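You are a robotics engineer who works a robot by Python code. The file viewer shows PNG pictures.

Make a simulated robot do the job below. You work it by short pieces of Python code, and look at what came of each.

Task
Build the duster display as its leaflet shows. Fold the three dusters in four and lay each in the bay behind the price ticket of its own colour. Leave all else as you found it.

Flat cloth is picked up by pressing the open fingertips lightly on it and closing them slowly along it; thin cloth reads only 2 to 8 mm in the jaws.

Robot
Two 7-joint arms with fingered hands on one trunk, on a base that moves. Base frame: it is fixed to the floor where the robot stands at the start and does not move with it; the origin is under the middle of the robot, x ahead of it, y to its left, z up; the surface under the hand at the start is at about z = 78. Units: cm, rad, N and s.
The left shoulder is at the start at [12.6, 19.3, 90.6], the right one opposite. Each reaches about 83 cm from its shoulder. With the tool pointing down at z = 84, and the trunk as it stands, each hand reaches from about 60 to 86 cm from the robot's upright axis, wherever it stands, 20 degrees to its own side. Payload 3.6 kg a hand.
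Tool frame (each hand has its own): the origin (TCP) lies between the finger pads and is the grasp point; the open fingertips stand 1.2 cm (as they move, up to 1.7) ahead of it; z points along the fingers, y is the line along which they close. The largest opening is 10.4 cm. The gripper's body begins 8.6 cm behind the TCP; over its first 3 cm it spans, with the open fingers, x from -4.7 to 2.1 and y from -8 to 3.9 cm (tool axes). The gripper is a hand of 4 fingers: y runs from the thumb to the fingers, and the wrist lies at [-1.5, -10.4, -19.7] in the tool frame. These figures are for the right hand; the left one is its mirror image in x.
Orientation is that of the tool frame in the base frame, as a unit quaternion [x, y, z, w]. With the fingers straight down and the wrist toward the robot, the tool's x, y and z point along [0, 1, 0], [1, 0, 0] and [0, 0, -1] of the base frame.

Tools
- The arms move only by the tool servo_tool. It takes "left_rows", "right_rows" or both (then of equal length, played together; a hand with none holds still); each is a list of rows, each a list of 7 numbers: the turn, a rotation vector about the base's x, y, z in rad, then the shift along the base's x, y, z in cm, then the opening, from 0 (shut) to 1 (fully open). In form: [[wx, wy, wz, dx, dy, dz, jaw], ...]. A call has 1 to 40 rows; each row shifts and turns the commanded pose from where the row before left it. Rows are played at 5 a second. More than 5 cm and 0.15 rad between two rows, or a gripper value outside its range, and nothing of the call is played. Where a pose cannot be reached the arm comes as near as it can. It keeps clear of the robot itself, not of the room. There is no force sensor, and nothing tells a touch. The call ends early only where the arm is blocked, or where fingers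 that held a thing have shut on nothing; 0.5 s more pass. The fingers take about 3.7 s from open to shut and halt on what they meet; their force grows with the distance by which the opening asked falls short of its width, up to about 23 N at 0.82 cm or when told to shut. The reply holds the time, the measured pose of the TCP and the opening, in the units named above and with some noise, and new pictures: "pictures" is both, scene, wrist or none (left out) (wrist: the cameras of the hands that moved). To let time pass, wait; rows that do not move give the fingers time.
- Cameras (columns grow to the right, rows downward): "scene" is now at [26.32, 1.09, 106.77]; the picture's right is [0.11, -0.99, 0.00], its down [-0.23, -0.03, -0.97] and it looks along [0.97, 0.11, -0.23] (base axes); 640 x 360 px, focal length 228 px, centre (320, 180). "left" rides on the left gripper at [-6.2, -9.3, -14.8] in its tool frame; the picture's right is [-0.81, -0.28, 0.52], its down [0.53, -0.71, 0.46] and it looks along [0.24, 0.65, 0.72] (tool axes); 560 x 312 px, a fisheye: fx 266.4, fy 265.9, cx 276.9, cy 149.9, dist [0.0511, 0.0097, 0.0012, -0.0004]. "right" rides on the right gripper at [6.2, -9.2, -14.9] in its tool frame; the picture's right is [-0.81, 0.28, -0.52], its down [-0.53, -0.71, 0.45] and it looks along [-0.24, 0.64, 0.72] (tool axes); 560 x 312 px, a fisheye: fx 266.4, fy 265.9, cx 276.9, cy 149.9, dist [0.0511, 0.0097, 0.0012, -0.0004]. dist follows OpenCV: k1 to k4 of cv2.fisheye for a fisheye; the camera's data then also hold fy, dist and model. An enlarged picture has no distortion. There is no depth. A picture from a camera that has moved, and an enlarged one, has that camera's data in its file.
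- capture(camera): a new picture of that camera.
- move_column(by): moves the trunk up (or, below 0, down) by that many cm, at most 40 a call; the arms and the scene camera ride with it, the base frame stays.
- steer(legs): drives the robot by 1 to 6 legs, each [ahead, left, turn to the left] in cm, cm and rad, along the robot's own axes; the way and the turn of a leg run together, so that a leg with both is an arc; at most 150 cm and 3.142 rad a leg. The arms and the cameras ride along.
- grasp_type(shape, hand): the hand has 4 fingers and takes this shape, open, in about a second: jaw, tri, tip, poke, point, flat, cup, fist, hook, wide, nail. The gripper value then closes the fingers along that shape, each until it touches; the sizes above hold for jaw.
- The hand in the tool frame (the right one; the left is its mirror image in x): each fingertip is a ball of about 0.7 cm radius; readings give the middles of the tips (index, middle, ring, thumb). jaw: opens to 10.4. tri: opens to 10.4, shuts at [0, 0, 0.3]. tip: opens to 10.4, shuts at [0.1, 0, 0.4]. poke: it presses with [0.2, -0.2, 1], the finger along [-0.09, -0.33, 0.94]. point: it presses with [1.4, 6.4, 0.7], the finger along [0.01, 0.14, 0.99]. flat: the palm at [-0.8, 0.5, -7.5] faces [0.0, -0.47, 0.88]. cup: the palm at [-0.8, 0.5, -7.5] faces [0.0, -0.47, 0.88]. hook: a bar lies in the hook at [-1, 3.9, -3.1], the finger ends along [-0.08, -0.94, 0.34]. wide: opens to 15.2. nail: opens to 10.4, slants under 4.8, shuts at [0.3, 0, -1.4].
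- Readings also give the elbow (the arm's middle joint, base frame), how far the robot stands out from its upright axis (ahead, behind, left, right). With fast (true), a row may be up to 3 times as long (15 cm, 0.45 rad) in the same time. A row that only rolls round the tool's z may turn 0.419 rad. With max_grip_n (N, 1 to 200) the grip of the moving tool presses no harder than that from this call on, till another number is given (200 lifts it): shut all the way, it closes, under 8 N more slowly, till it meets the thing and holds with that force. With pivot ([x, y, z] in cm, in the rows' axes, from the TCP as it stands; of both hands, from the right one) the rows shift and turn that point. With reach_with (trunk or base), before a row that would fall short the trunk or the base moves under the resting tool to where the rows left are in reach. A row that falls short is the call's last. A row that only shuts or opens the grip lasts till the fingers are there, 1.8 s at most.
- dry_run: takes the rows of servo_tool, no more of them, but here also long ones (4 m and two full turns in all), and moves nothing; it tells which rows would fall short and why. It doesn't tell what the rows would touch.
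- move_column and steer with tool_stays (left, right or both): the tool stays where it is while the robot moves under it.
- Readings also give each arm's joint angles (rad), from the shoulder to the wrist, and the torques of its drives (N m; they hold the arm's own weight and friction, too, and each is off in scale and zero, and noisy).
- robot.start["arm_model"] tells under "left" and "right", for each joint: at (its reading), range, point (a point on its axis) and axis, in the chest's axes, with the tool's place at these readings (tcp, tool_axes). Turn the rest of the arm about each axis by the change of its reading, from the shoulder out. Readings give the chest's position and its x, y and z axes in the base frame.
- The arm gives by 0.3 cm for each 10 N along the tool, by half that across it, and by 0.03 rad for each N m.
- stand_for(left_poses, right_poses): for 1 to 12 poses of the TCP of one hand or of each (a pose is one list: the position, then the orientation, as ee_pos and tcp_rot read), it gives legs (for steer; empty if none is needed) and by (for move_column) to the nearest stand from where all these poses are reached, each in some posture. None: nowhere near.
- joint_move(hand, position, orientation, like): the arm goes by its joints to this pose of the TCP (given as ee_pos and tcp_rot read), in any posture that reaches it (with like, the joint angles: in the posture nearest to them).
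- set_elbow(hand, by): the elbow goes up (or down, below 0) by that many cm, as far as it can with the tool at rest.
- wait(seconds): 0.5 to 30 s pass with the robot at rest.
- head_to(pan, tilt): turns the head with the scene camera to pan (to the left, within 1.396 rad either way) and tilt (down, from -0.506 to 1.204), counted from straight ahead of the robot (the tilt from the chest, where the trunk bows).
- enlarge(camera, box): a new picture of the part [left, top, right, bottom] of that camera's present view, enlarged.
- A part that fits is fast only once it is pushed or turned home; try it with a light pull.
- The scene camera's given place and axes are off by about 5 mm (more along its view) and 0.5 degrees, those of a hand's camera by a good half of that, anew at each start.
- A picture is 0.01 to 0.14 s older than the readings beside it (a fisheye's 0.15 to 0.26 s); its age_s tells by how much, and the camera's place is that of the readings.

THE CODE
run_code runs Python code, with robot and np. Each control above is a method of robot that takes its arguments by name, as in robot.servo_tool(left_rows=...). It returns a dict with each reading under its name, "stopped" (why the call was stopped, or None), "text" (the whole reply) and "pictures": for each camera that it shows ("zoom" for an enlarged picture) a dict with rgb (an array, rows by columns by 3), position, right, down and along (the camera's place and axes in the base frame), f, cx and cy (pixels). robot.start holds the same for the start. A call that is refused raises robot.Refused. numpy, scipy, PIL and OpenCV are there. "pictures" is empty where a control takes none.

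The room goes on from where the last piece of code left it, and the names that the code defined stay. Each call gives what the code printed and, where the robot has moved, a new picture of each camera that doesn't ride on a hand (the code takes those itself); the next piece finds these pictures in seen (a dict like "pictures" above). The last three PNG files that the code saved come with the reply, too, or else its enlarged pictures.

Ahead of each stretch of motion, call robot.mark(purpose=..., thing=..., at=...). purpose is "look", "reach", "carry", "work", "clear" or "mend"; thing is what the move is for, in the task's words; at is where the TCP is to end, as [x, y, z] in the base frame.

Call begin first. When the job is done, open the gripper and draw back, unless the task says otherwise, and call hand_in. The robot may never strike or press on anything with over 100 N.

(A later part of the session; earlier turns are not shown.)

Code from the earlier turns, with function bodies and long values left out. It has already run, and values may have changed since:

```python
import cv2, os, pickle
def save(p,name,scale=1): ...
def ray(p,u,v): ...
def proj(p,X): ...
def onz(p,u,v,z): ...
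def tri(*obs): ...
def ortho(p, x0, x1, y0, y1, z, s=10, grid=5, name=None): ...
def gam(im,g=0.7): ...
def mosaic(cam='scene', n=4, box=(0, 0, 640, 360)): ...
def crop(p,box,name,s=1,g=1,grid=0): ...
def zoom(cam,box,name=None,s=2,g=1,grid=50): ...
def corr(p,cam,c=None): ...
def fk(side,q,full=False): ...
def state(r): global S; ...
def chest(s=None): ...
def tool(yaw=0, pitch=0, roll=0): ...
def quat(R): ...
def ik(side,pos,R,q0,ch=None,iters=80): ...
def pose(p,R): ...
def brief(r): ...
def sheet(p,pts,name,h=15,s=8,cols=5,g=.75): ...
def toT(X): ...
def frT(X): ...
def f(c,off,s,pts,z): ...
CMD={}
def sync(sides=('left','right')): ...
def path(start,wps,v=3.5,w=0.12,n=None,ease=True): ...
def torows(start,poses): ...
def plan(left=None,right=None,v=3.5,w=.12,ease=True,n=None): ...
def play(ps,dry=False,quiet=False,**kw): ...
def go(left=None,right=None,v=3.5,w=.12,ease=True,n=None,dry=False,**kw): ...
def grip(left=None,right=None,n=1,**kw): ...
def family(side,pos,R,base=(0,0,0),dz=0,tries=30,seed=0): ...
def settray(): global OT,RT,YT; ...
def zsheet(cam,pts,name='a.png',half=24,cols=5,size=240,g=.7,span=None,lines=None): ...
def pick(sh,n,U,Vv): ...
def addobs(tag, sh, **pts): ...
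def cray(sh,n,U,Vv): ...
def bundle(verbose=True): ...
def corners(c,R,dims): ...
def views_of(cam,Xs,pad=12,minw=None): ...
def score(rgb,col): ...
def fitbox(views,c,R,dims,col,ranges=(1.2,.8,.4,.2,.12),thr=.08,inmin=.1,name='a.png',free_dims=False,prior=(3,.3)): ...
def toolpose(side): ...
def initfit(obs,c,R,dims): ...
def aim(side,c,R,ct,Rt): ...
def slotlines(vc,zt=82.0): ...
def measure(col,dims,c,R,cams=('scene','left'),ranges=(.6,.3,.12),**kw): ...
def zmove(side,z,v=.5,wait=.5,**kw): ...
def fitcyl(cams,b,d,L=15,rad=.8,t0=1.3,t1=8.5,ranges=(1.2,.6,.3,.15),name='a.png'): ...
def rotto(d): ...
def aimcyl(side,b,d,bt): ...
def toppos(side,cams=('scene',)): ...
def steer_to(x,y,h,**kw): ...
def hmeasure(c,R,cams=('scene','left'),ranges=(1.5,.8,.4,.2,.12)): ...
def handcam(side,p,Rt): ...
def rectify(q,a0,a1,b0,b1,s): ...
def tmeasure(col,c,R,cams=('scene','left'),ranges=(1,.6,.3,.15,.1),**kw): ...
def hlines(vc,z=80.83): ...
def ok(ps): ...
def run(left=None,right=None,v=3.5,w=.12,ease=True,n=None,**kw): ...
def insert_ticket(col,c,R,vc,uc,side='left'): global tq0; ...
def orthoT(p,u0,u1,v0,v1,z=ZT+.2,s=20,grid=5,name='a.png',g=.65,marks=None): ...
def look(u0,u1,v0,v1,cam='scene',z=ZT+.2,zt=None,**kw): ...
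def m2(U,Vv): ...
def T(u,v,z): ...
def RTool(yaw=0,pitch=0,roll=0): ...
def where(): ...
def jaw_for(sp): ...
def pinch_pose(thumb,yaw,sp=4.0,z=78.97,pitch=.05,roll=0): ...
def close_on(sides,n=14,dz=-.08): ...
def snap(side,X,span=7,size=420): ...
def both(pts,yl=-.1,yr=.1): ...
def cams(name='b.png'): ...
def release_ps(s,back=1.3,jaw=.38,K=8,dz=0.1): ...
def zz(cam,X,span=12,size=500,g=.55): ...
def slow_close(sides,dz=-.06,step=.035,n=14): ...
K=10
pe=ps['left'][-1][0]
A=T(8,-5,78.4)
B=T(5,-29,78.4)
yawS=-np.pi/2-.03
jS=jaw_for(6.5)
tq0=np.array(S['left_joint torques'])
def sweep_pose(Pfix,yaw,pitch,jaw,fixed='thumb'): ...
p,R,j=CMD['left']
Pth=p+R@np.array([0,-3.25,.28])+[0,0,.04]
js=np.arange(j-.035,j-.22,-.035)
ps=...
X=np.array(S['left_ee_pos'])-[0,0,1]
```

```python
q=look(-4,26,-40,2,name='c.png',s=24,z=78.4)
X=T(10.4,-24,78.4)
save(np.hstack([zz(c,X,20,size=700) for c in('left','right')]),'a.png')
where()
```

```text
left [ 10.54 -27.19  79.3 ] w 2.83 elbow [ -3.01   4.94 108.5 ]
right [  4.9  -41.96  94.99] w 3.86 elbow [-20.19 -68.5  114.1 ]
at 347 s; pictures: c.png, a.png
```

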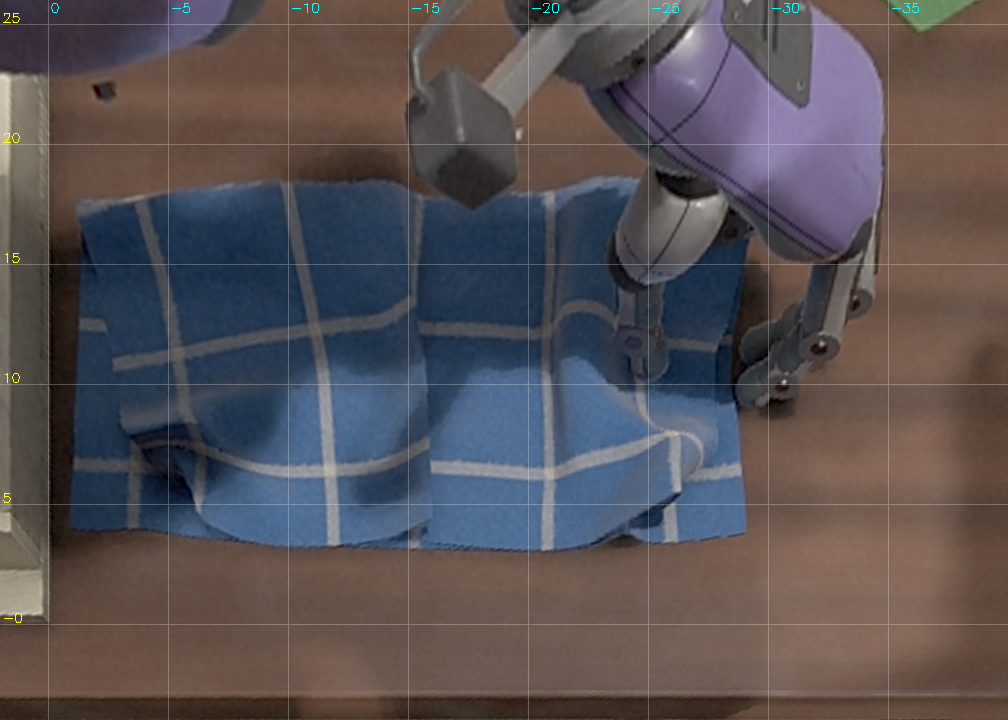

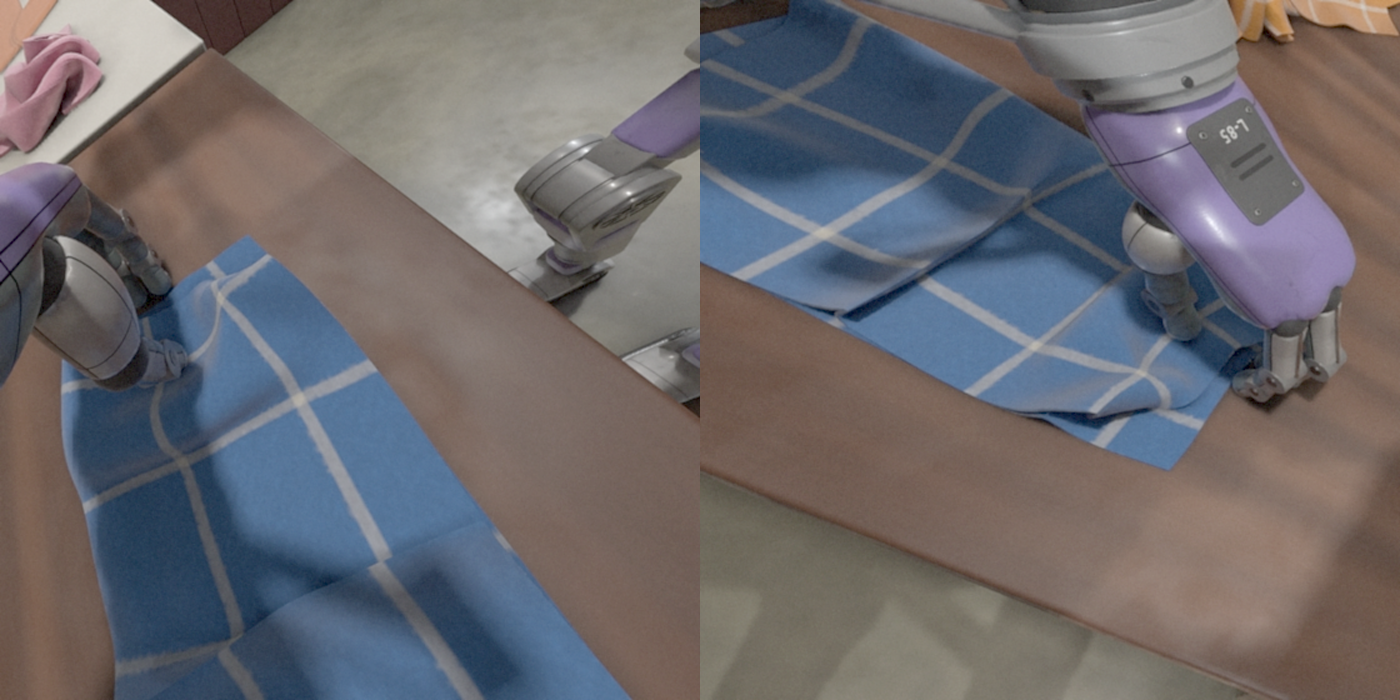

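```python
robot.mark(purpose='mend',thing='blue duster (pinch both layers at the end)',at=T(10.4,-24.3,79.1).tolist())
jS=jaw_for(6.3)
r=run(left=[(T(10.45,-27.3,80.7),RTool(yawS,-.03),jaw_for(4.8)),(T(10.45,-26.6,80.8),RTool(yawS,-.012),jS)],v=.6,quiet=True)
r=run(left=[(T(10.45,-26.6,79.5),RTool(yawS,-.012),jS),(T(10.45,-26.6,79.08),RTool(yawS,-.012),jS)],v=.5)
print(S['left_fingertips'],(np.array(S['left_joint torques'])-tq0).round(2))
p,R,j=CMD['left']; Pth=p+R@np.array([0,-3.15,.28])
ps=[]
for jj in np.arange(j-.035,j-.25,-.035):
    e=sweep_pose(Pth,yawS,-.012*max(0,1-(j-jj)/.2),jj); ps+=[e,e]
r=play({'left':ps},max_grip_n=14)
print(S['left_fingertips'],(np.array(S['left_joint torques'])-tq0).round(2))
X=np.array(S['left_ee_pos'])-[0,0,1]
save(np.hstack([zz(c,X,9) for c in('scene','left','right')]),'a.png')
```

```text
left t 349.4 pos [55.02, -24.59, 79.28] err [ 0.01 -0.01  0.2 ] [-0.002  0.003 -0.002] w 4.68 elbow [44.1, 9.3, 108.0] q [ 1.97  0.33 -1.81  1.38  1.96 -0.76 -0.79]
[[-0.89, 3.02, 0.41], [0.76, 3.04, 0.31], [2.57, -0.71, -5.67], [0.16, -3.2, 0.32]] [-1.36 -0.31 -1.34 -0.76 -0.33 -0.21 -0.07]
left t 352.7 pos [55.17, -23.28, 79.22] err [0.01 0.03 0.1 ] [ 0.006  0.002 -0.   ] w 1.79 elbow [43.8, 10.5, 107.8] q [ 1.97  0.37 -1.8   1.4   1.95 -0.76 -0.81]
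[[-0.8, 1.37, 0.31], [0.81, 1.62, 0.31], [2.51, -0.59, -6.24], [-0.08, -1.14, 0.18]] [ 0.23 -0.25 -0.58  0.09 -0.01 -0.18  0.01]
at 353 s; pictures: scene, a.png
```

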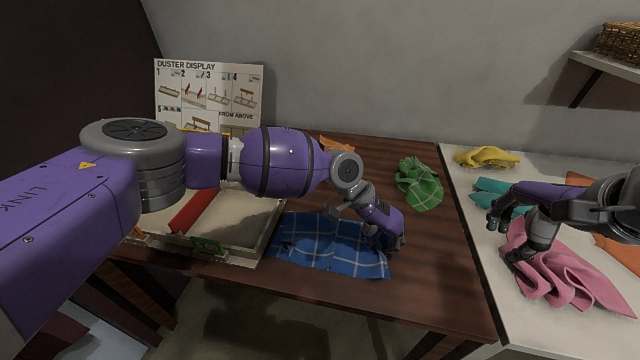

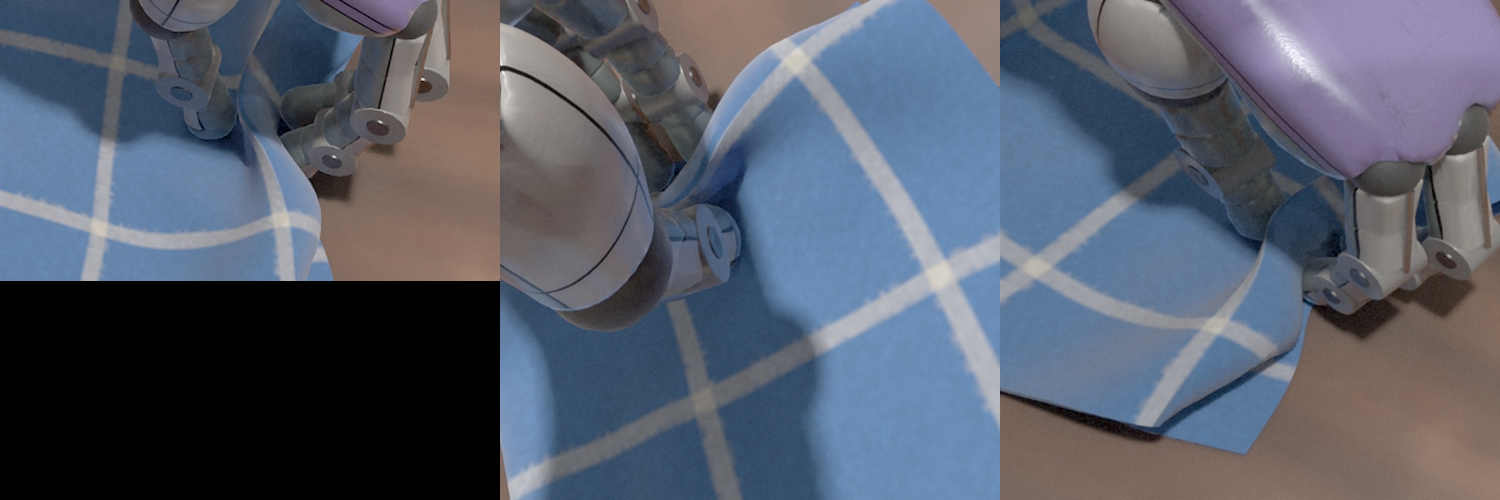

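```python
p,R,j=CMD['left']
ps=[]
for jj in np.linspace(j,0,8)[1:]:
    q_=sweep_pose(Pth,yawS,0,max(jj,.05)); ps+=[(q_[0],q_[1],jj)]
ps+=[ps[-1]]*2
r=play({'left':ps},max_grip_n=14)
print(S['left_fingertips'],(np.array(S['left_joint torques'])-tq0).round(2))
X=np.array(S['left_ee_pos'])-[0,0,1]
save(np.hstack([zz(c,X,12) for c in('scene','left','right')]),'a.png')
q=look(-4,26,-40,2,name='c.png',s=24,z=78.4)
```

```text
left t 355.0 pos [55.26, -22.4, 79.34] err [-0.01 -0.03  0.22] [ 0.004 -0.    -0.002] w 0.87 elbow [43.6, 11.3, 107.79] q [ 1.96  0.4  -1.8   1.42  1.95 -0.77 -0.82]
[[-0.8, 1.0, 0.32], [0.98, 0.89, 0.27], [2.46, -0.49, -6.51], [-0.07, -0.45, 0.08]] [-1.6   0.25 -1.74 -0.24 -0.34 -0.36  0.  ]
at 355 s; pictures: scene, a.png, c.png
```

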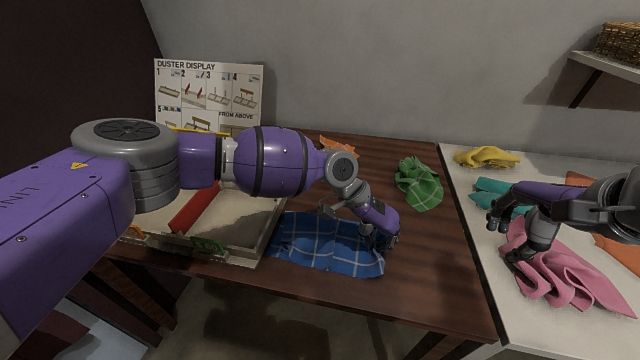

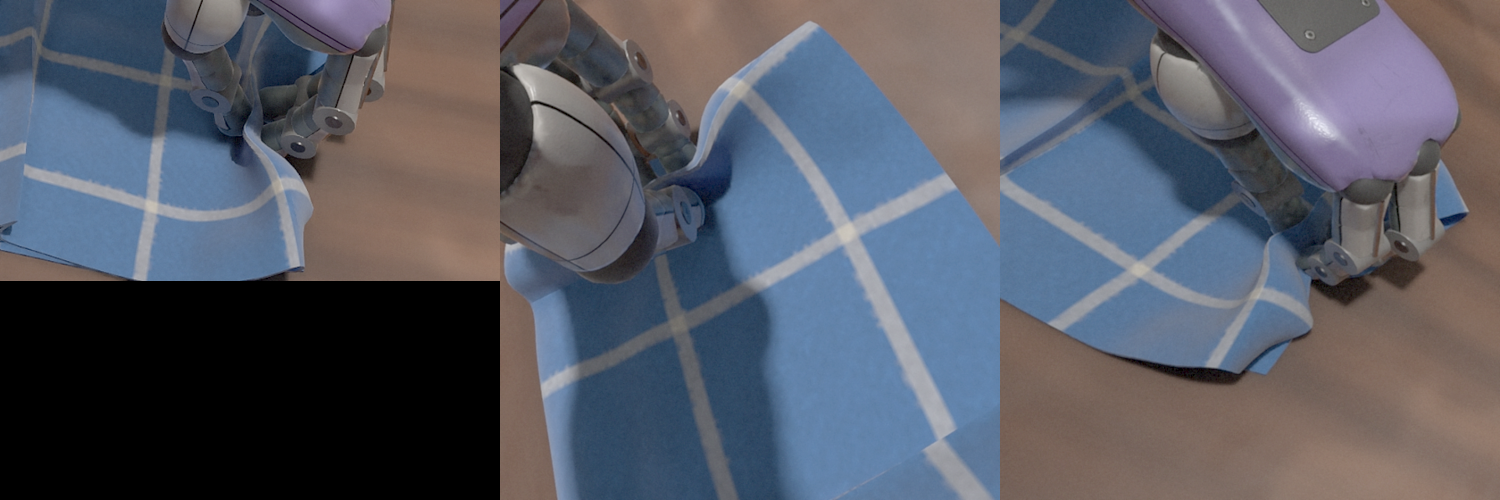

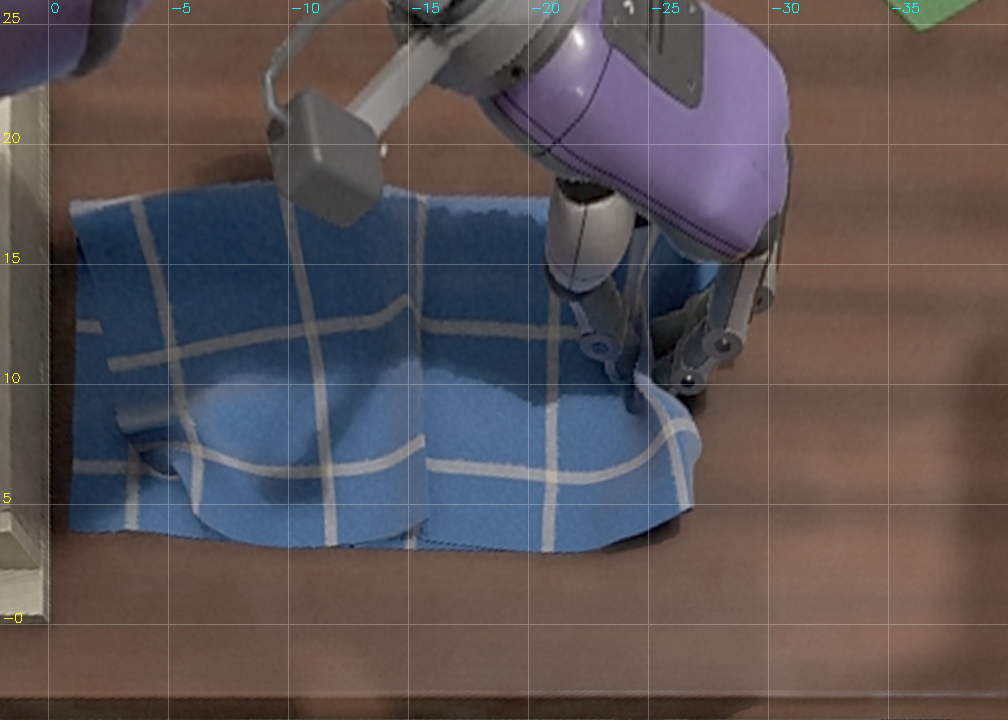

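```python
robot.mark(purpose='carry',thing='blue duster',at=T(10.5,-21,88).tolist())
r=run(left=[(T(10.5,-24.2,81.5),RTool(yawS,0)),(T(10.5,-21,88),RTool(yawS,0))],v=1.3,max_grip_n=14)
state(robot.wait(seconds=.5)); print(S['left_gripper_width'])
X=np.array(S['left_ee_pos'])-[0,0,4]
save(np.hstack([zz(c,X,20) for c in('scene','left','right')]),'a.png')
```

```text
left t 357.5 pos [55.52, -18.94, 88.02] err [-0.02  0.06  0.02] [ 0.006 -0.    -0.   ] w 0.84 elbow [42.9, 15.2, 112.6] q [ 2.13  0.53 -1.75  1.56  2.02 -0.9  -0.77]
0.84
at 358 s; pictures: scene, a.png
```

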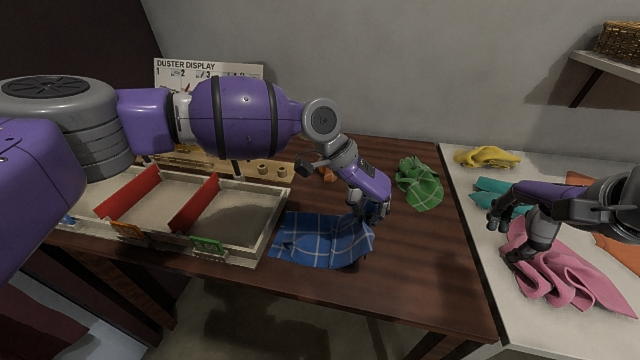

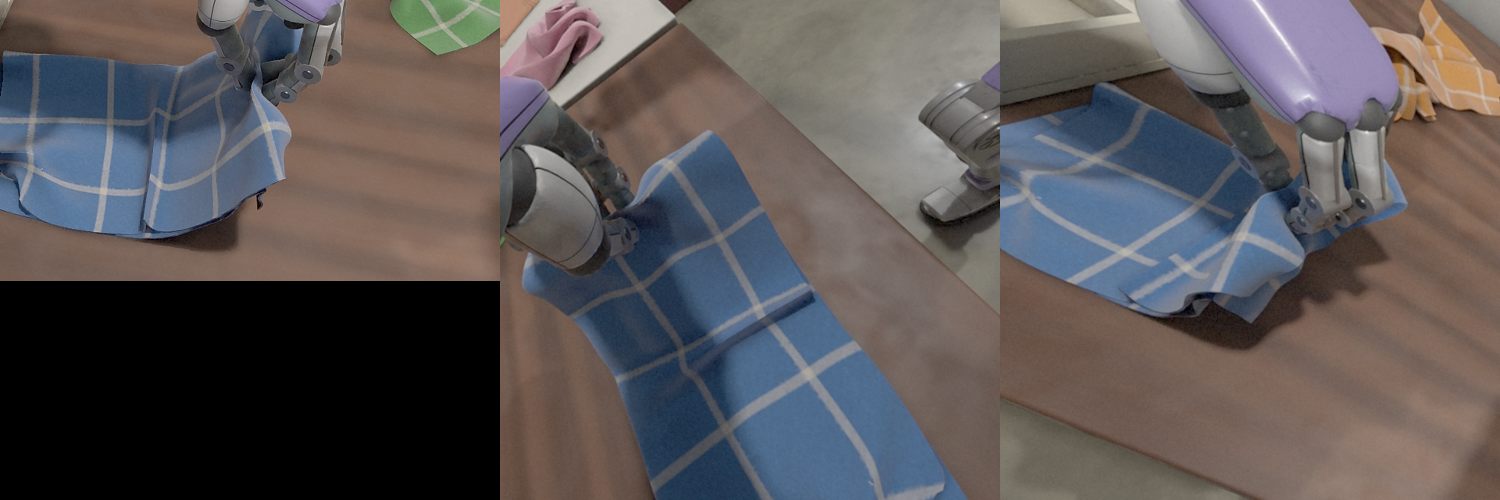

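```python
print(S['trunk travel left (down, up)'])
robot.mark(purpose='carry',thing='blue duster',at=T(10.5,-9,107).tolist())
W=[(T(10.5,-15.5,97),RTool(yawS,0)),(T(10.5,-10.5,103),RTool(yawS,0.05)),(T(10.5,-8,107),RTool(yawS+.25,.1))]
ps=plan(left=W,v=2.2); print(ok(ps))
ps2=plan(left=W+[(T(10.5,-5,108),RTool(0,.2))],v=2.2); print(ok(ps2))
r=play(ps,max_grip_n=14)
state(robot.wait(seconds=.8)); print(S['left_gripper_width'])
p=robot.capture(camera='scene')['pictures']['scene']; save(p,'a.png',2)
cams()
```

```text
[-36.0, 17.6]
True
True
left t 361.4 pos [56.68, -6.01, 107.04] err [0.03 0.04 0.04] [ 0.002 -0.001 -0.006] w 0.84 elbow [35.6, 25.4, 119.4] q [ 2.44  0.92 -1.62  1.65  2.22 -1.16 -0.65]
0.84
at 364 s; pictures: scene, a.png, b.png
```

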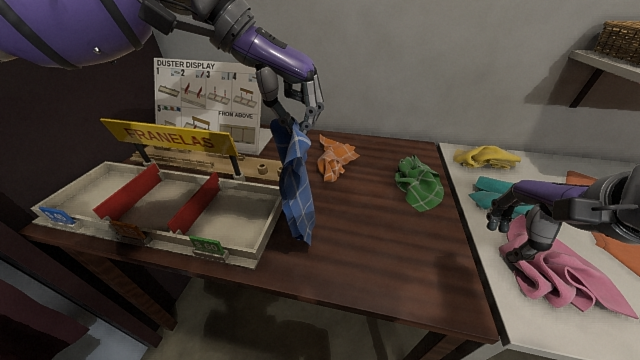

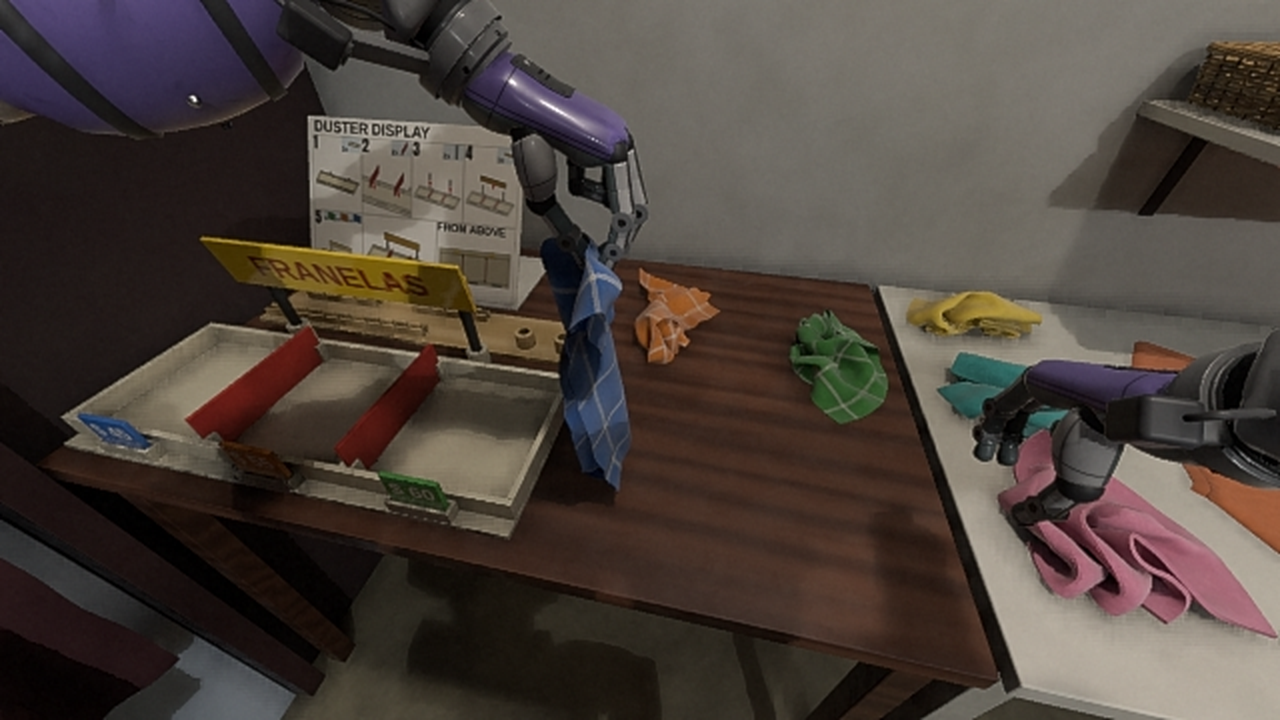

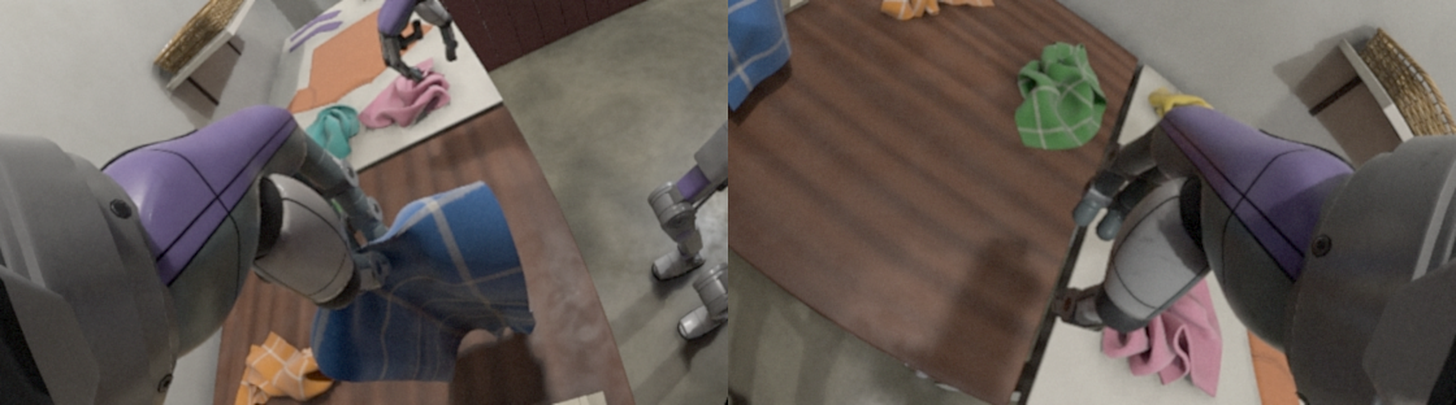

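```python
z1=robot.enlarge(camera='scene',box=[250,105,350,185])['pictures']['zoom']
z2=robot.enlarge(camera='scene',box=[250,175,350,255])['pictures']['zoom']
z3=robot.enlarge(camera='left',box=[220,120,440,310])['pictures']['zoom']
print(z1['rgb'].shape,z3['rgb'].shape)
a=np.vstack([gam(z1['rgb'],.55),gam(z2['rgb'],.55)])
b=gam(z3['rgb'],.55); b=cv2.resize(b,(int(b.shape[1]*a.shape[0]/b.shape[0]),a.shape[0]),interpolation=cv2.INTER_CUBIC)
save(np.hstack([a,b]),'a.png')
```

```text
(360, 640, 3) (560, 560, 3)
at 364 s; pictures: a.png
```

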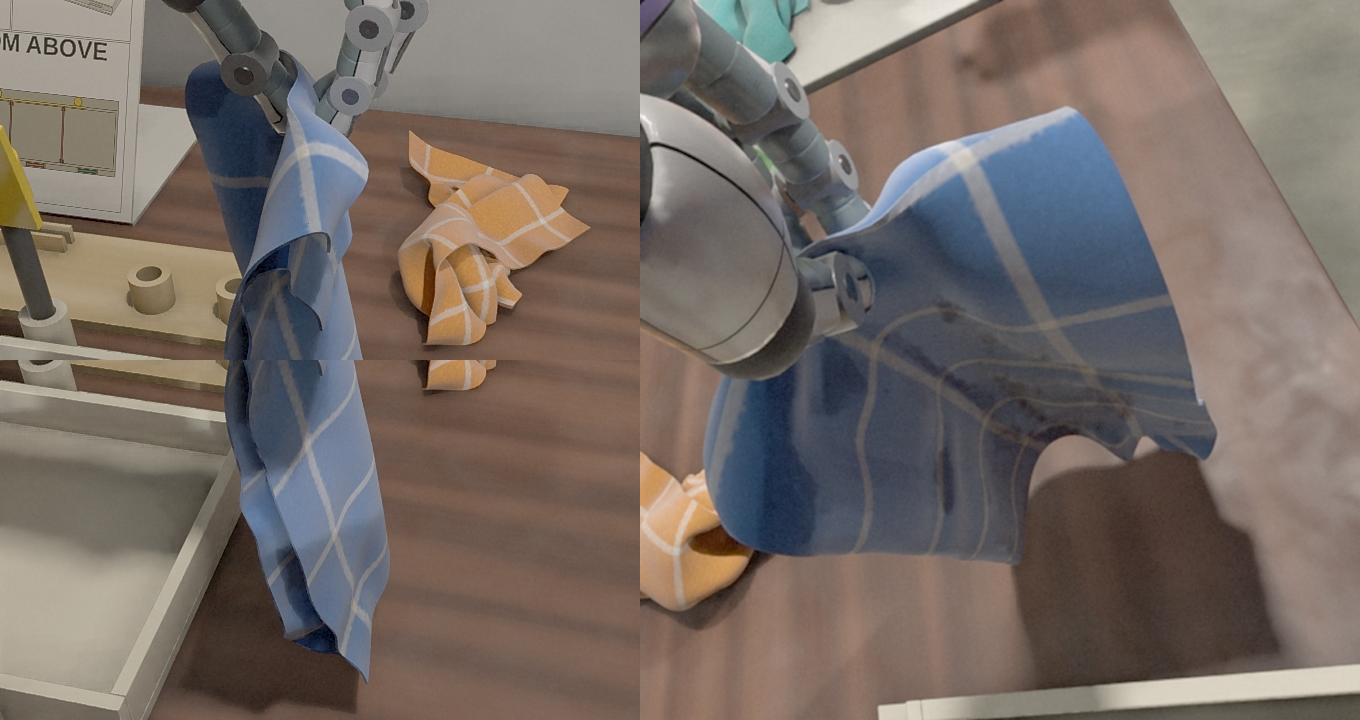

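```python
robot.mark(purpose='carry',thing='blue duster',at=T(12,49.5,114).tolist())
W=[(T(10.5,-5,113),RTool(-1.0,.15)),(T(11,12,114.5),RTool(-.45,.2)),(T(12,35.5,114.5),RTool(0,.2))]
r=run(left=W,v=3.0,w=.1,max_grip_n=14)
r=robot.steer(legs=[[0,14,0]]); state(r); sync(); print(r['stopped'],S['robot x, y, heading']); where()
r=robot.head_to(pan=.75,tilt=.7); state(r)
state(robot.wait(seconds=.5))
p=robot.capture(camera='scene')['pictures']['scene']; save(p,'a.png',2)
cams()
```

```text
left t 368.4 pos [61.9, 37.25, 114.48] err [ 0.03  0.09 -0.02] [0.    0.004 0.   ] w 0.81 elbow [24.0, 33.4, 117.0] q [ 2.57  1.37 -1.45  1.17  1.6  -1.3  -0.21]
None [5.36, -0.66, -0.084]
left [ 12.1   49.26 114.51] w 0.81 elbow [-25.3   42.37 117.  ]
right [  4.86 -28.23  94.98] w 3.86 elbow [-20.37 -54.67 114.  ]
at 374 s; pictures: scene, a.png, b.png
```

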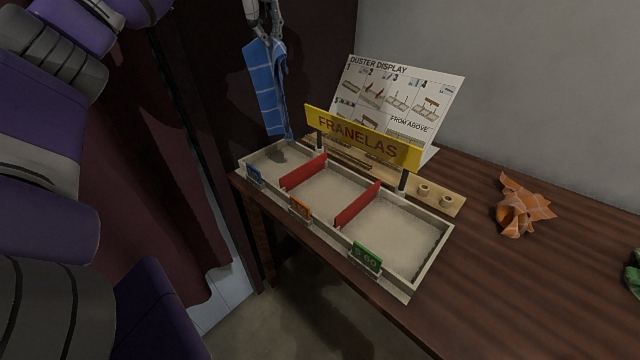

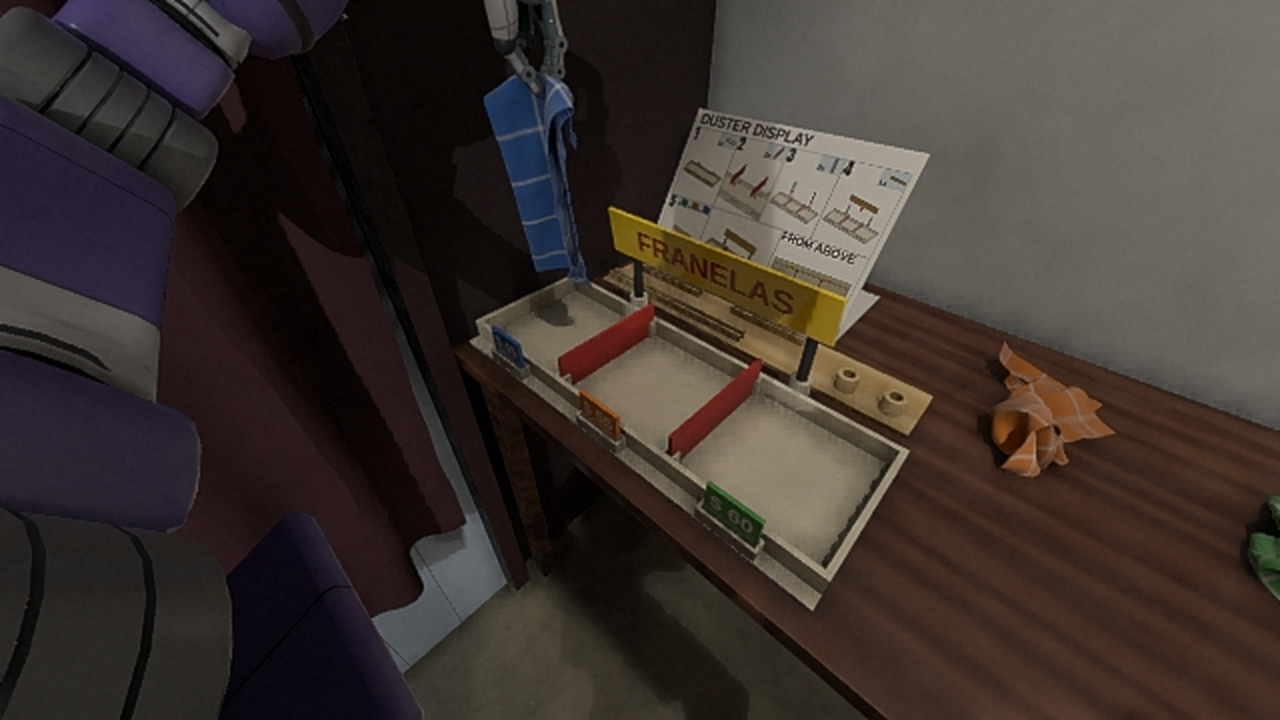

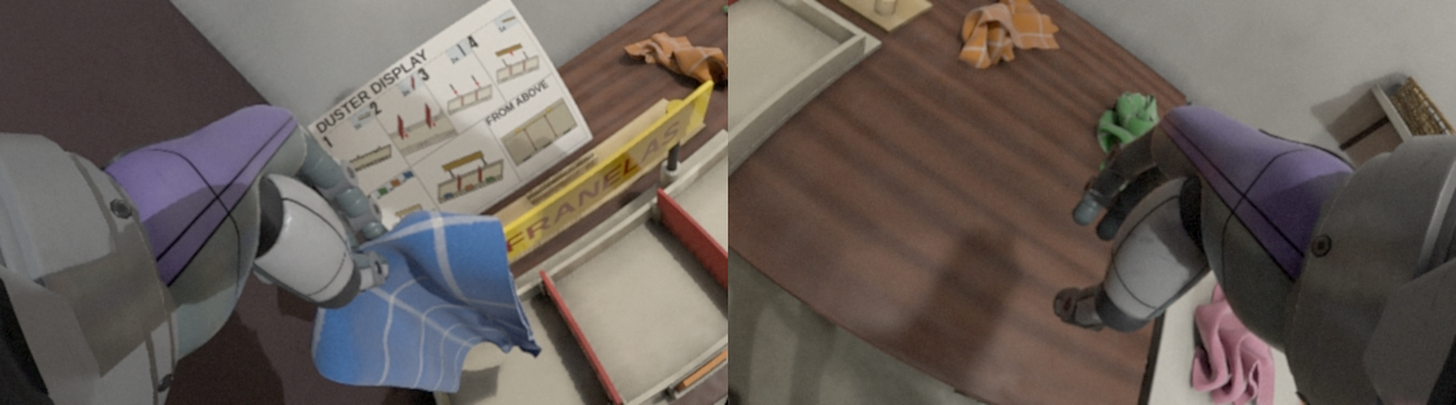

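```python
z1=corr(robot.enlarge(camera='scene',box=[215,30,322,90])['pictures']['zoom'],'scene')
z2=corr(robot.enlarge(camera='scene',box=[215,90,322,150])['pictures']['zoom'],'scene')
z3=corr(robot.enlarge(camera='left',box=[300,200,430,312])['pictures']['zoom'],'left')
a=np.vstack([gam(z1['rgb'],.5),gam(z2['rgb'],.5)])
b=np.zeros((720,560,3),np.uint8); b[:560]=gam(z3['rgb'],.6)
save(np.hstack([a,b]),'a.png')
```

```text
at 374 s; pictures: a.png
```

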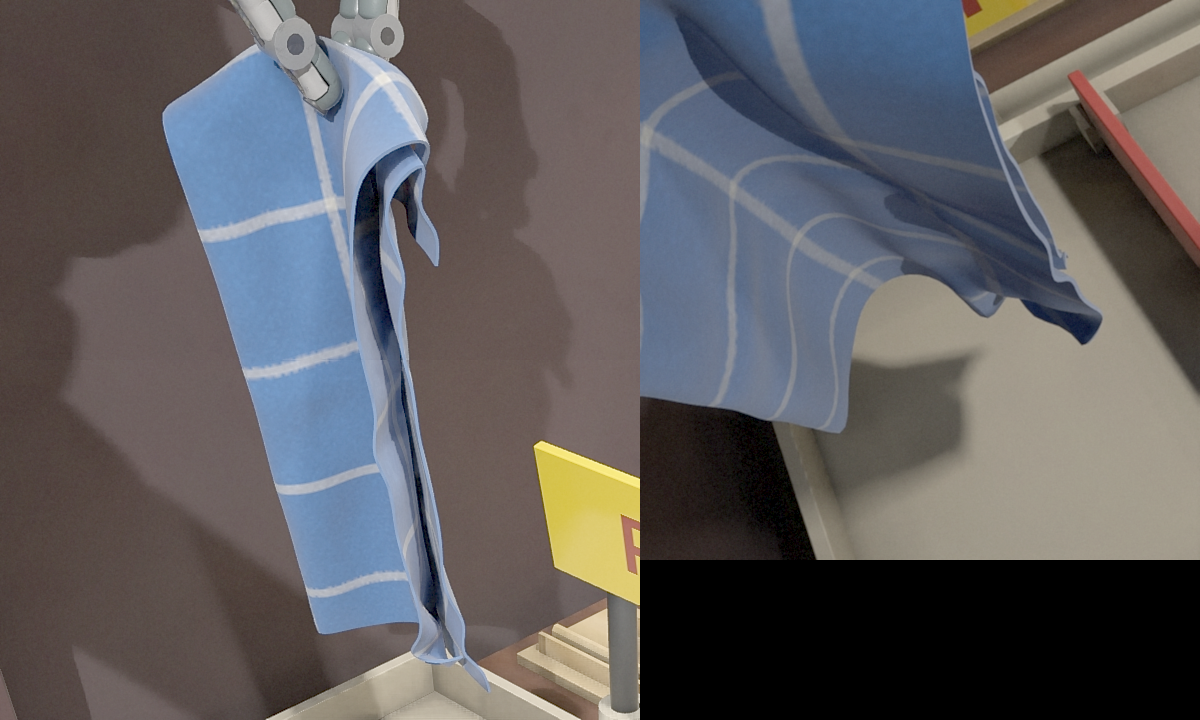

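```python
za=corr(robot.enlarge(camera='scene',box=[270,118,310,148])['pictures']['zoom'],'scene')
zb=corr(robot.enlarge(camera='left',box=[375,240,425,285])['pictures']['zoom'],'left')
a=cv2.resize(gam(za['rgb'],.5),None,fx=1.5,fy=1.5,interpolation=cv2.INTER_CUBIC); b=gam(zb['rgb'],.5)
o=np.zeros((560,a.shape[1]+560,3),np.uint8); o[:a.shape[0],:a.shape[1]]=a; o[:,a.shape[1]:]=b
save(o,'a.png')
X,e=tri((z2,317,632-360),(z3,843-640,432)); print('crease bottom',toT(X),e)
X,e=tri((z2,489,691-360),(z3,1087-640,343)); print('B corner',toT(X),e)
X,e=tri((z2,418,655-360),(z3,1060-640,280)); print('T edge',toT(X),e)
```

```text
crease bottom [11.04 54.59 89.15] [0.05, 0.05]
B corner [11.94 44.44 89.02] [1.41, 1.41]
T edge [11.09 45.05 91.94] [0.8, 0.8]
at 374 s; pictures: a.png
```

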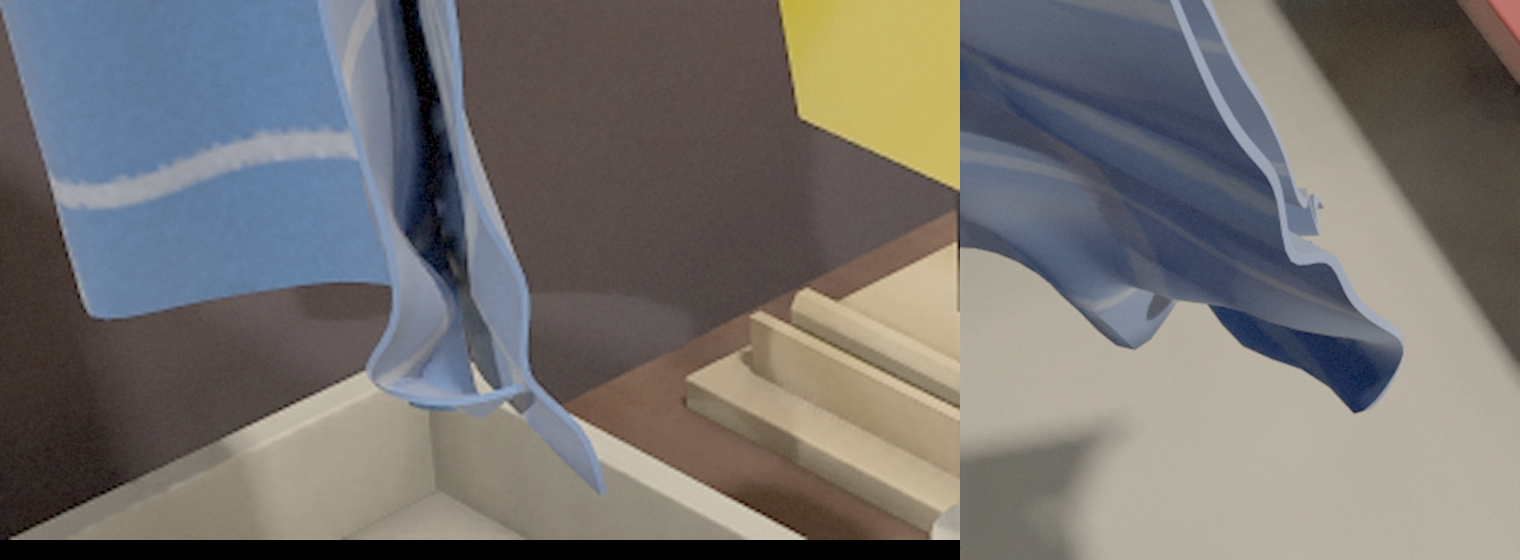

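```python
robot.mark(purpose='work',thing='blue duster (second fold, in its bay)',at=T(12,49.5,98.5).tolist())
W=[(T(17,49.4,109),RTool(0,.2)),(T(17.3,49.4,105.6),RTool(0,.2)),(T(15,49.4,102.8),RTool(0,.2)),(T(12.3,49.4,98.5),RTool(0,.2))]
r=run(left=W,v=1.6,max_grip_n=14)
state(robot.wait(seconds=.5))
def bayviews(vc,name='a.png',cam2='left',zc=84,span=24):
    X=T(12,vc,zc)
    a=views_of('scene',frT([[u,vc+d,z] for u in(2,22) for d in(-10,10) for z in(79,zc+8)]),pad=0)[0]
    b=views_of(cam2,frT([[u,vc+d,79] for u in(2,22) for d in(-10,10)]),pad=0)
    A=cv2.resize(gam(a['rgb'],.5),None,fx=1.55,fy=1.55,interpolation=cv2.INTER_CUBIC)
    o=np.zeros((560,A.shape[1]+560,3),np.uint8); o[:A.shape[0],:A.shape[1]]=A[:560]
    if b: o[:,A.shape[1]:]=gam(b[0]['rgb'],.6)
    save(o,name); return a,(b[0] if b else None)
a,b=bayviews(49.5)
im1=orthoT(a,-1,25,37,62,z=79.2,s=22,name=None,g=.5); im2=orthoT(b,-1,25,37,62,z=79.2,s=22,name=None)
save(np.hstack([im1,im2]),'b.png')
```

```text
left t 377.2 pos [63.37, 50.97, 98.53] err [ 0.01 -0.02  0.03] [-0.004  0.    -0.003] w 0.81 elbow [20.99, 48.7, 113.0] q [ 2.15  1.55 -1.51  1.39  1.72 -0.84 -0.22]
at 378 s; pictures: scene, a.png, b.png
```

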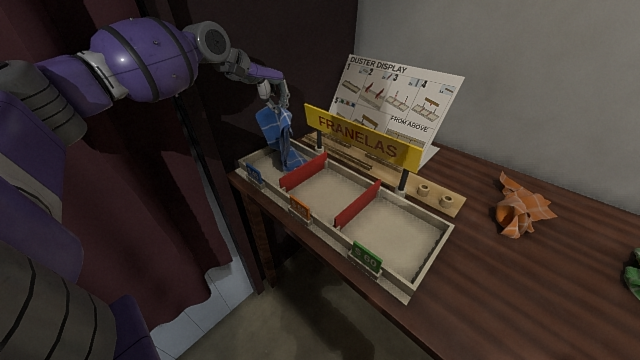

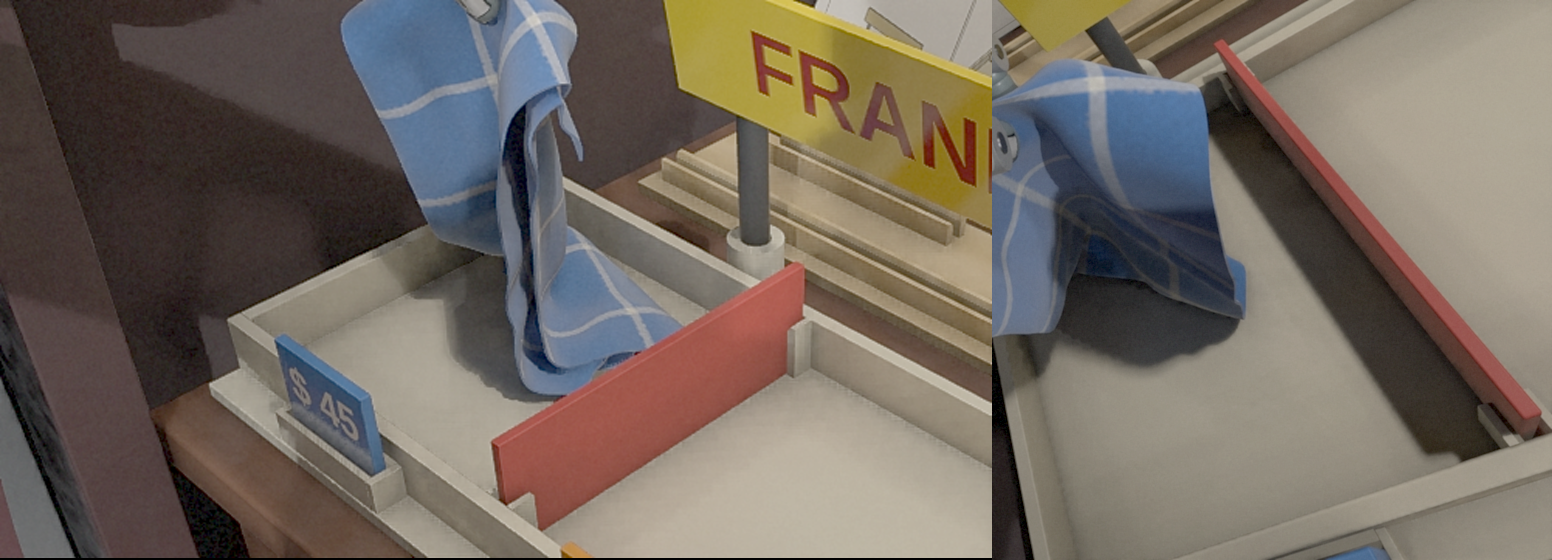

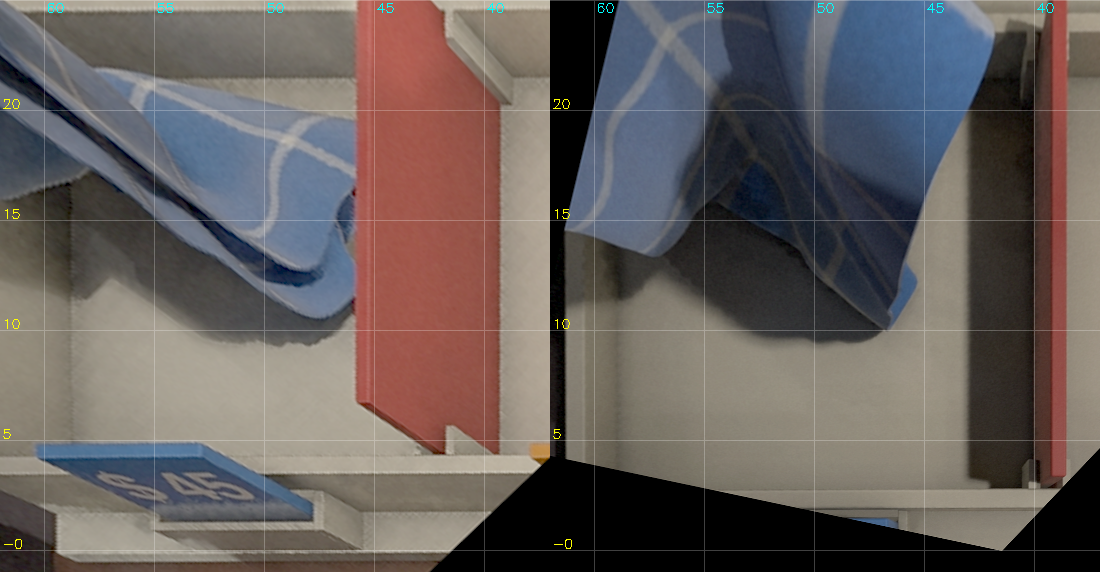

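```python
za=corr(robot.enlarge(camera='scene',box=[258,130,312,172])['pictures']['zoom'],'scene')
zb=views_of('left',frT([[u,v,79] for u in(8,21) for v in(44,60)]),pad=0)[0]
a=cv2.resize(gam(za['rgb'],.5),None,fx=1.5,fy=1.5,interpolation=cv2.INTER_CUBIC); b=gam(zb['rgb'],.45)
o=np.zeros((560,a.shape[1]+560,3),np.uint8); o[:a.shape[0],:a.shape[1]]=a; o[:,a.shape[1]:]=b
save(o,'a.png')
```

```text
at 378 s; pictures: a.png
```

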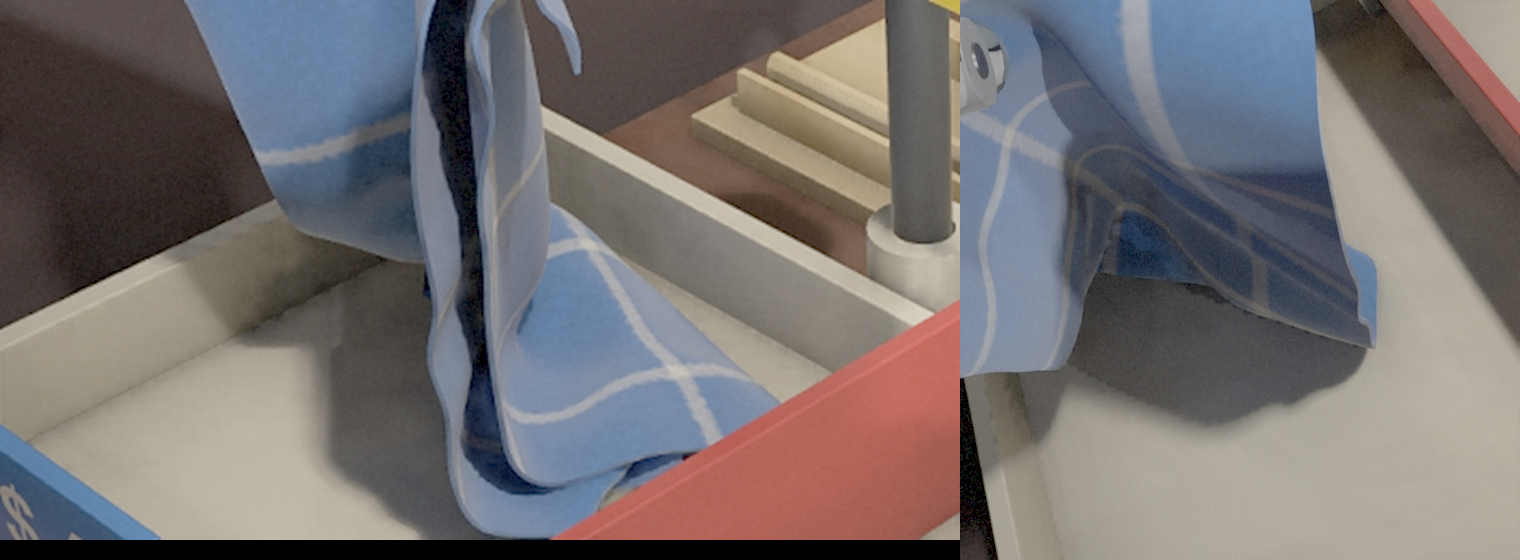

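```python
W1=[(T(14,49.4,106),RTool(0,.2)),(T(12,48,114),RTool(0,.2)),(T(7,20,114),RTool(-.1,.1)),(T(1,-3,111),RTool(-.2,-.15)),(T(-3,-12,104),RTool(-.2,-.35))]
W2=[(T(-3,-12,102),RTool(-.2,-.35)),(T(10,-12,93),RTool(-.1,-.2)),(T(22,-12,84),RTool(0,0)),(T(25.5,-12,80.3),RTool(0,0))]
WR=[(T(4,-44,96),RTool(0,0),.38)]
ps=plan(left=W1+W2,right=WR,v=3); print(ok(ps))
```

```text
True
at 378 s; pictures: scene
```

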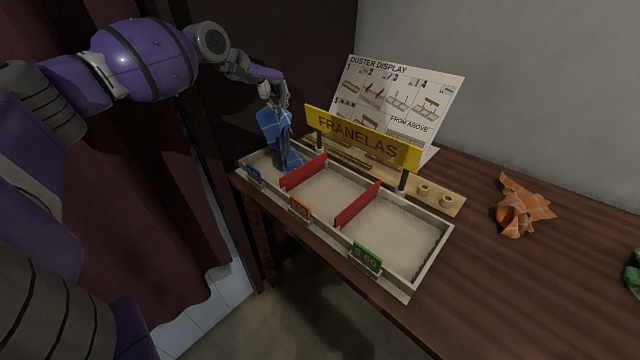

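```python
robot.mark(purpose='mend',thing='blue duster (spread it again)',at=T(-6.5,-12,101).tolist())
W1=[(T(14,49.4,106),RTool(0,.2)),(T(12,48,114),RTool(0,.2)),(T(7,20,114.5),RTool(-.1,.1)),(T(0,-4,113),RTool(-.15,-.15)),(T(-6,-11,107),RTool(-.15,-.35)),(T(-6.5,-12,101),RTool(-.15,-.35))]
r=run(left=W1,right=WR,v=3.2,max_grip_n=14)
r=robot.head_to(pan=0,tilt=.8); state(r)
state(robot.wait(seconds=.5))
cams()
```

```text
left t 385.3 pos [39.39, -8.57, 101.01] err [0.02 0.01 0.01] [-0.005  0.001  0.004] w 0.81 elbow [43.5, 21.79, 124.4] q [ 2.5   0.29 -1.55  2.12  1.66 -1.52  1.69]
right t 385.3 pos [47.09, -41.47, 96.0] err [-0.   -0.11 -0.  ] [-0.001  0.004 -0.005] w 3.86 elbow [9.5, -51.7, 112.8] q [ 2.2   1.64 -1.54  2.17 -1.86  1.12 -2.54]
at 388 s; pictures: scene, b.png
```

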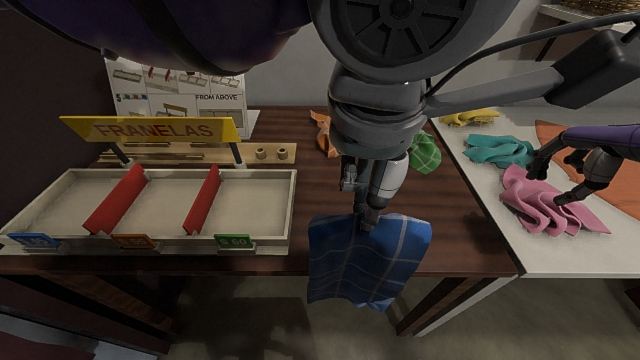

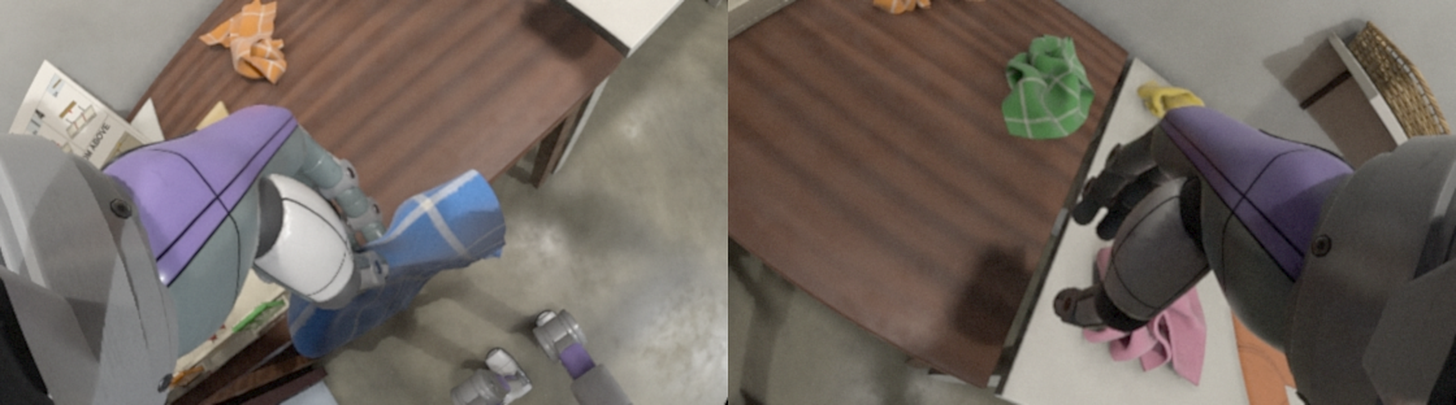

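```python
z=zoom('scene',[290,200,450,320],'a.png',s=2,g=.45,grid=1000)
robot.mark(purpose='mend',thing='blue duster (spread it again)',at=T(25.5,-12,80.3).tolist())
W2=[(T(3,-12,96),RTool(-.12,-.35)),(T(13,-12,89),RTool(-.08,-.25)),(T(21,-12,83),RTool(-.05,-.1)),(T(25.5,-12,80.3),RTool(-.05,0))]
r=run(left=W2,v=2.2,max_grip_n=14)
state(robot.wait(seconds=.5))
cams()
q=look(-6,34,-30,4,name='c.png',s=22,z=78.4)
```

```text
left t 392.5 pos [71.23, -11.4, 80.3] err [-0.02 -0.08 -0.  ] [ 0.     0.003 -0.002] w 0.81 elbow [45.7, 14.2, 109.2] q [ 2.04  0.05 -1.91  1.05  1.03 -0.93  1.25]
at 393 s; pictures: scene, a.png, b.png, c.png
```

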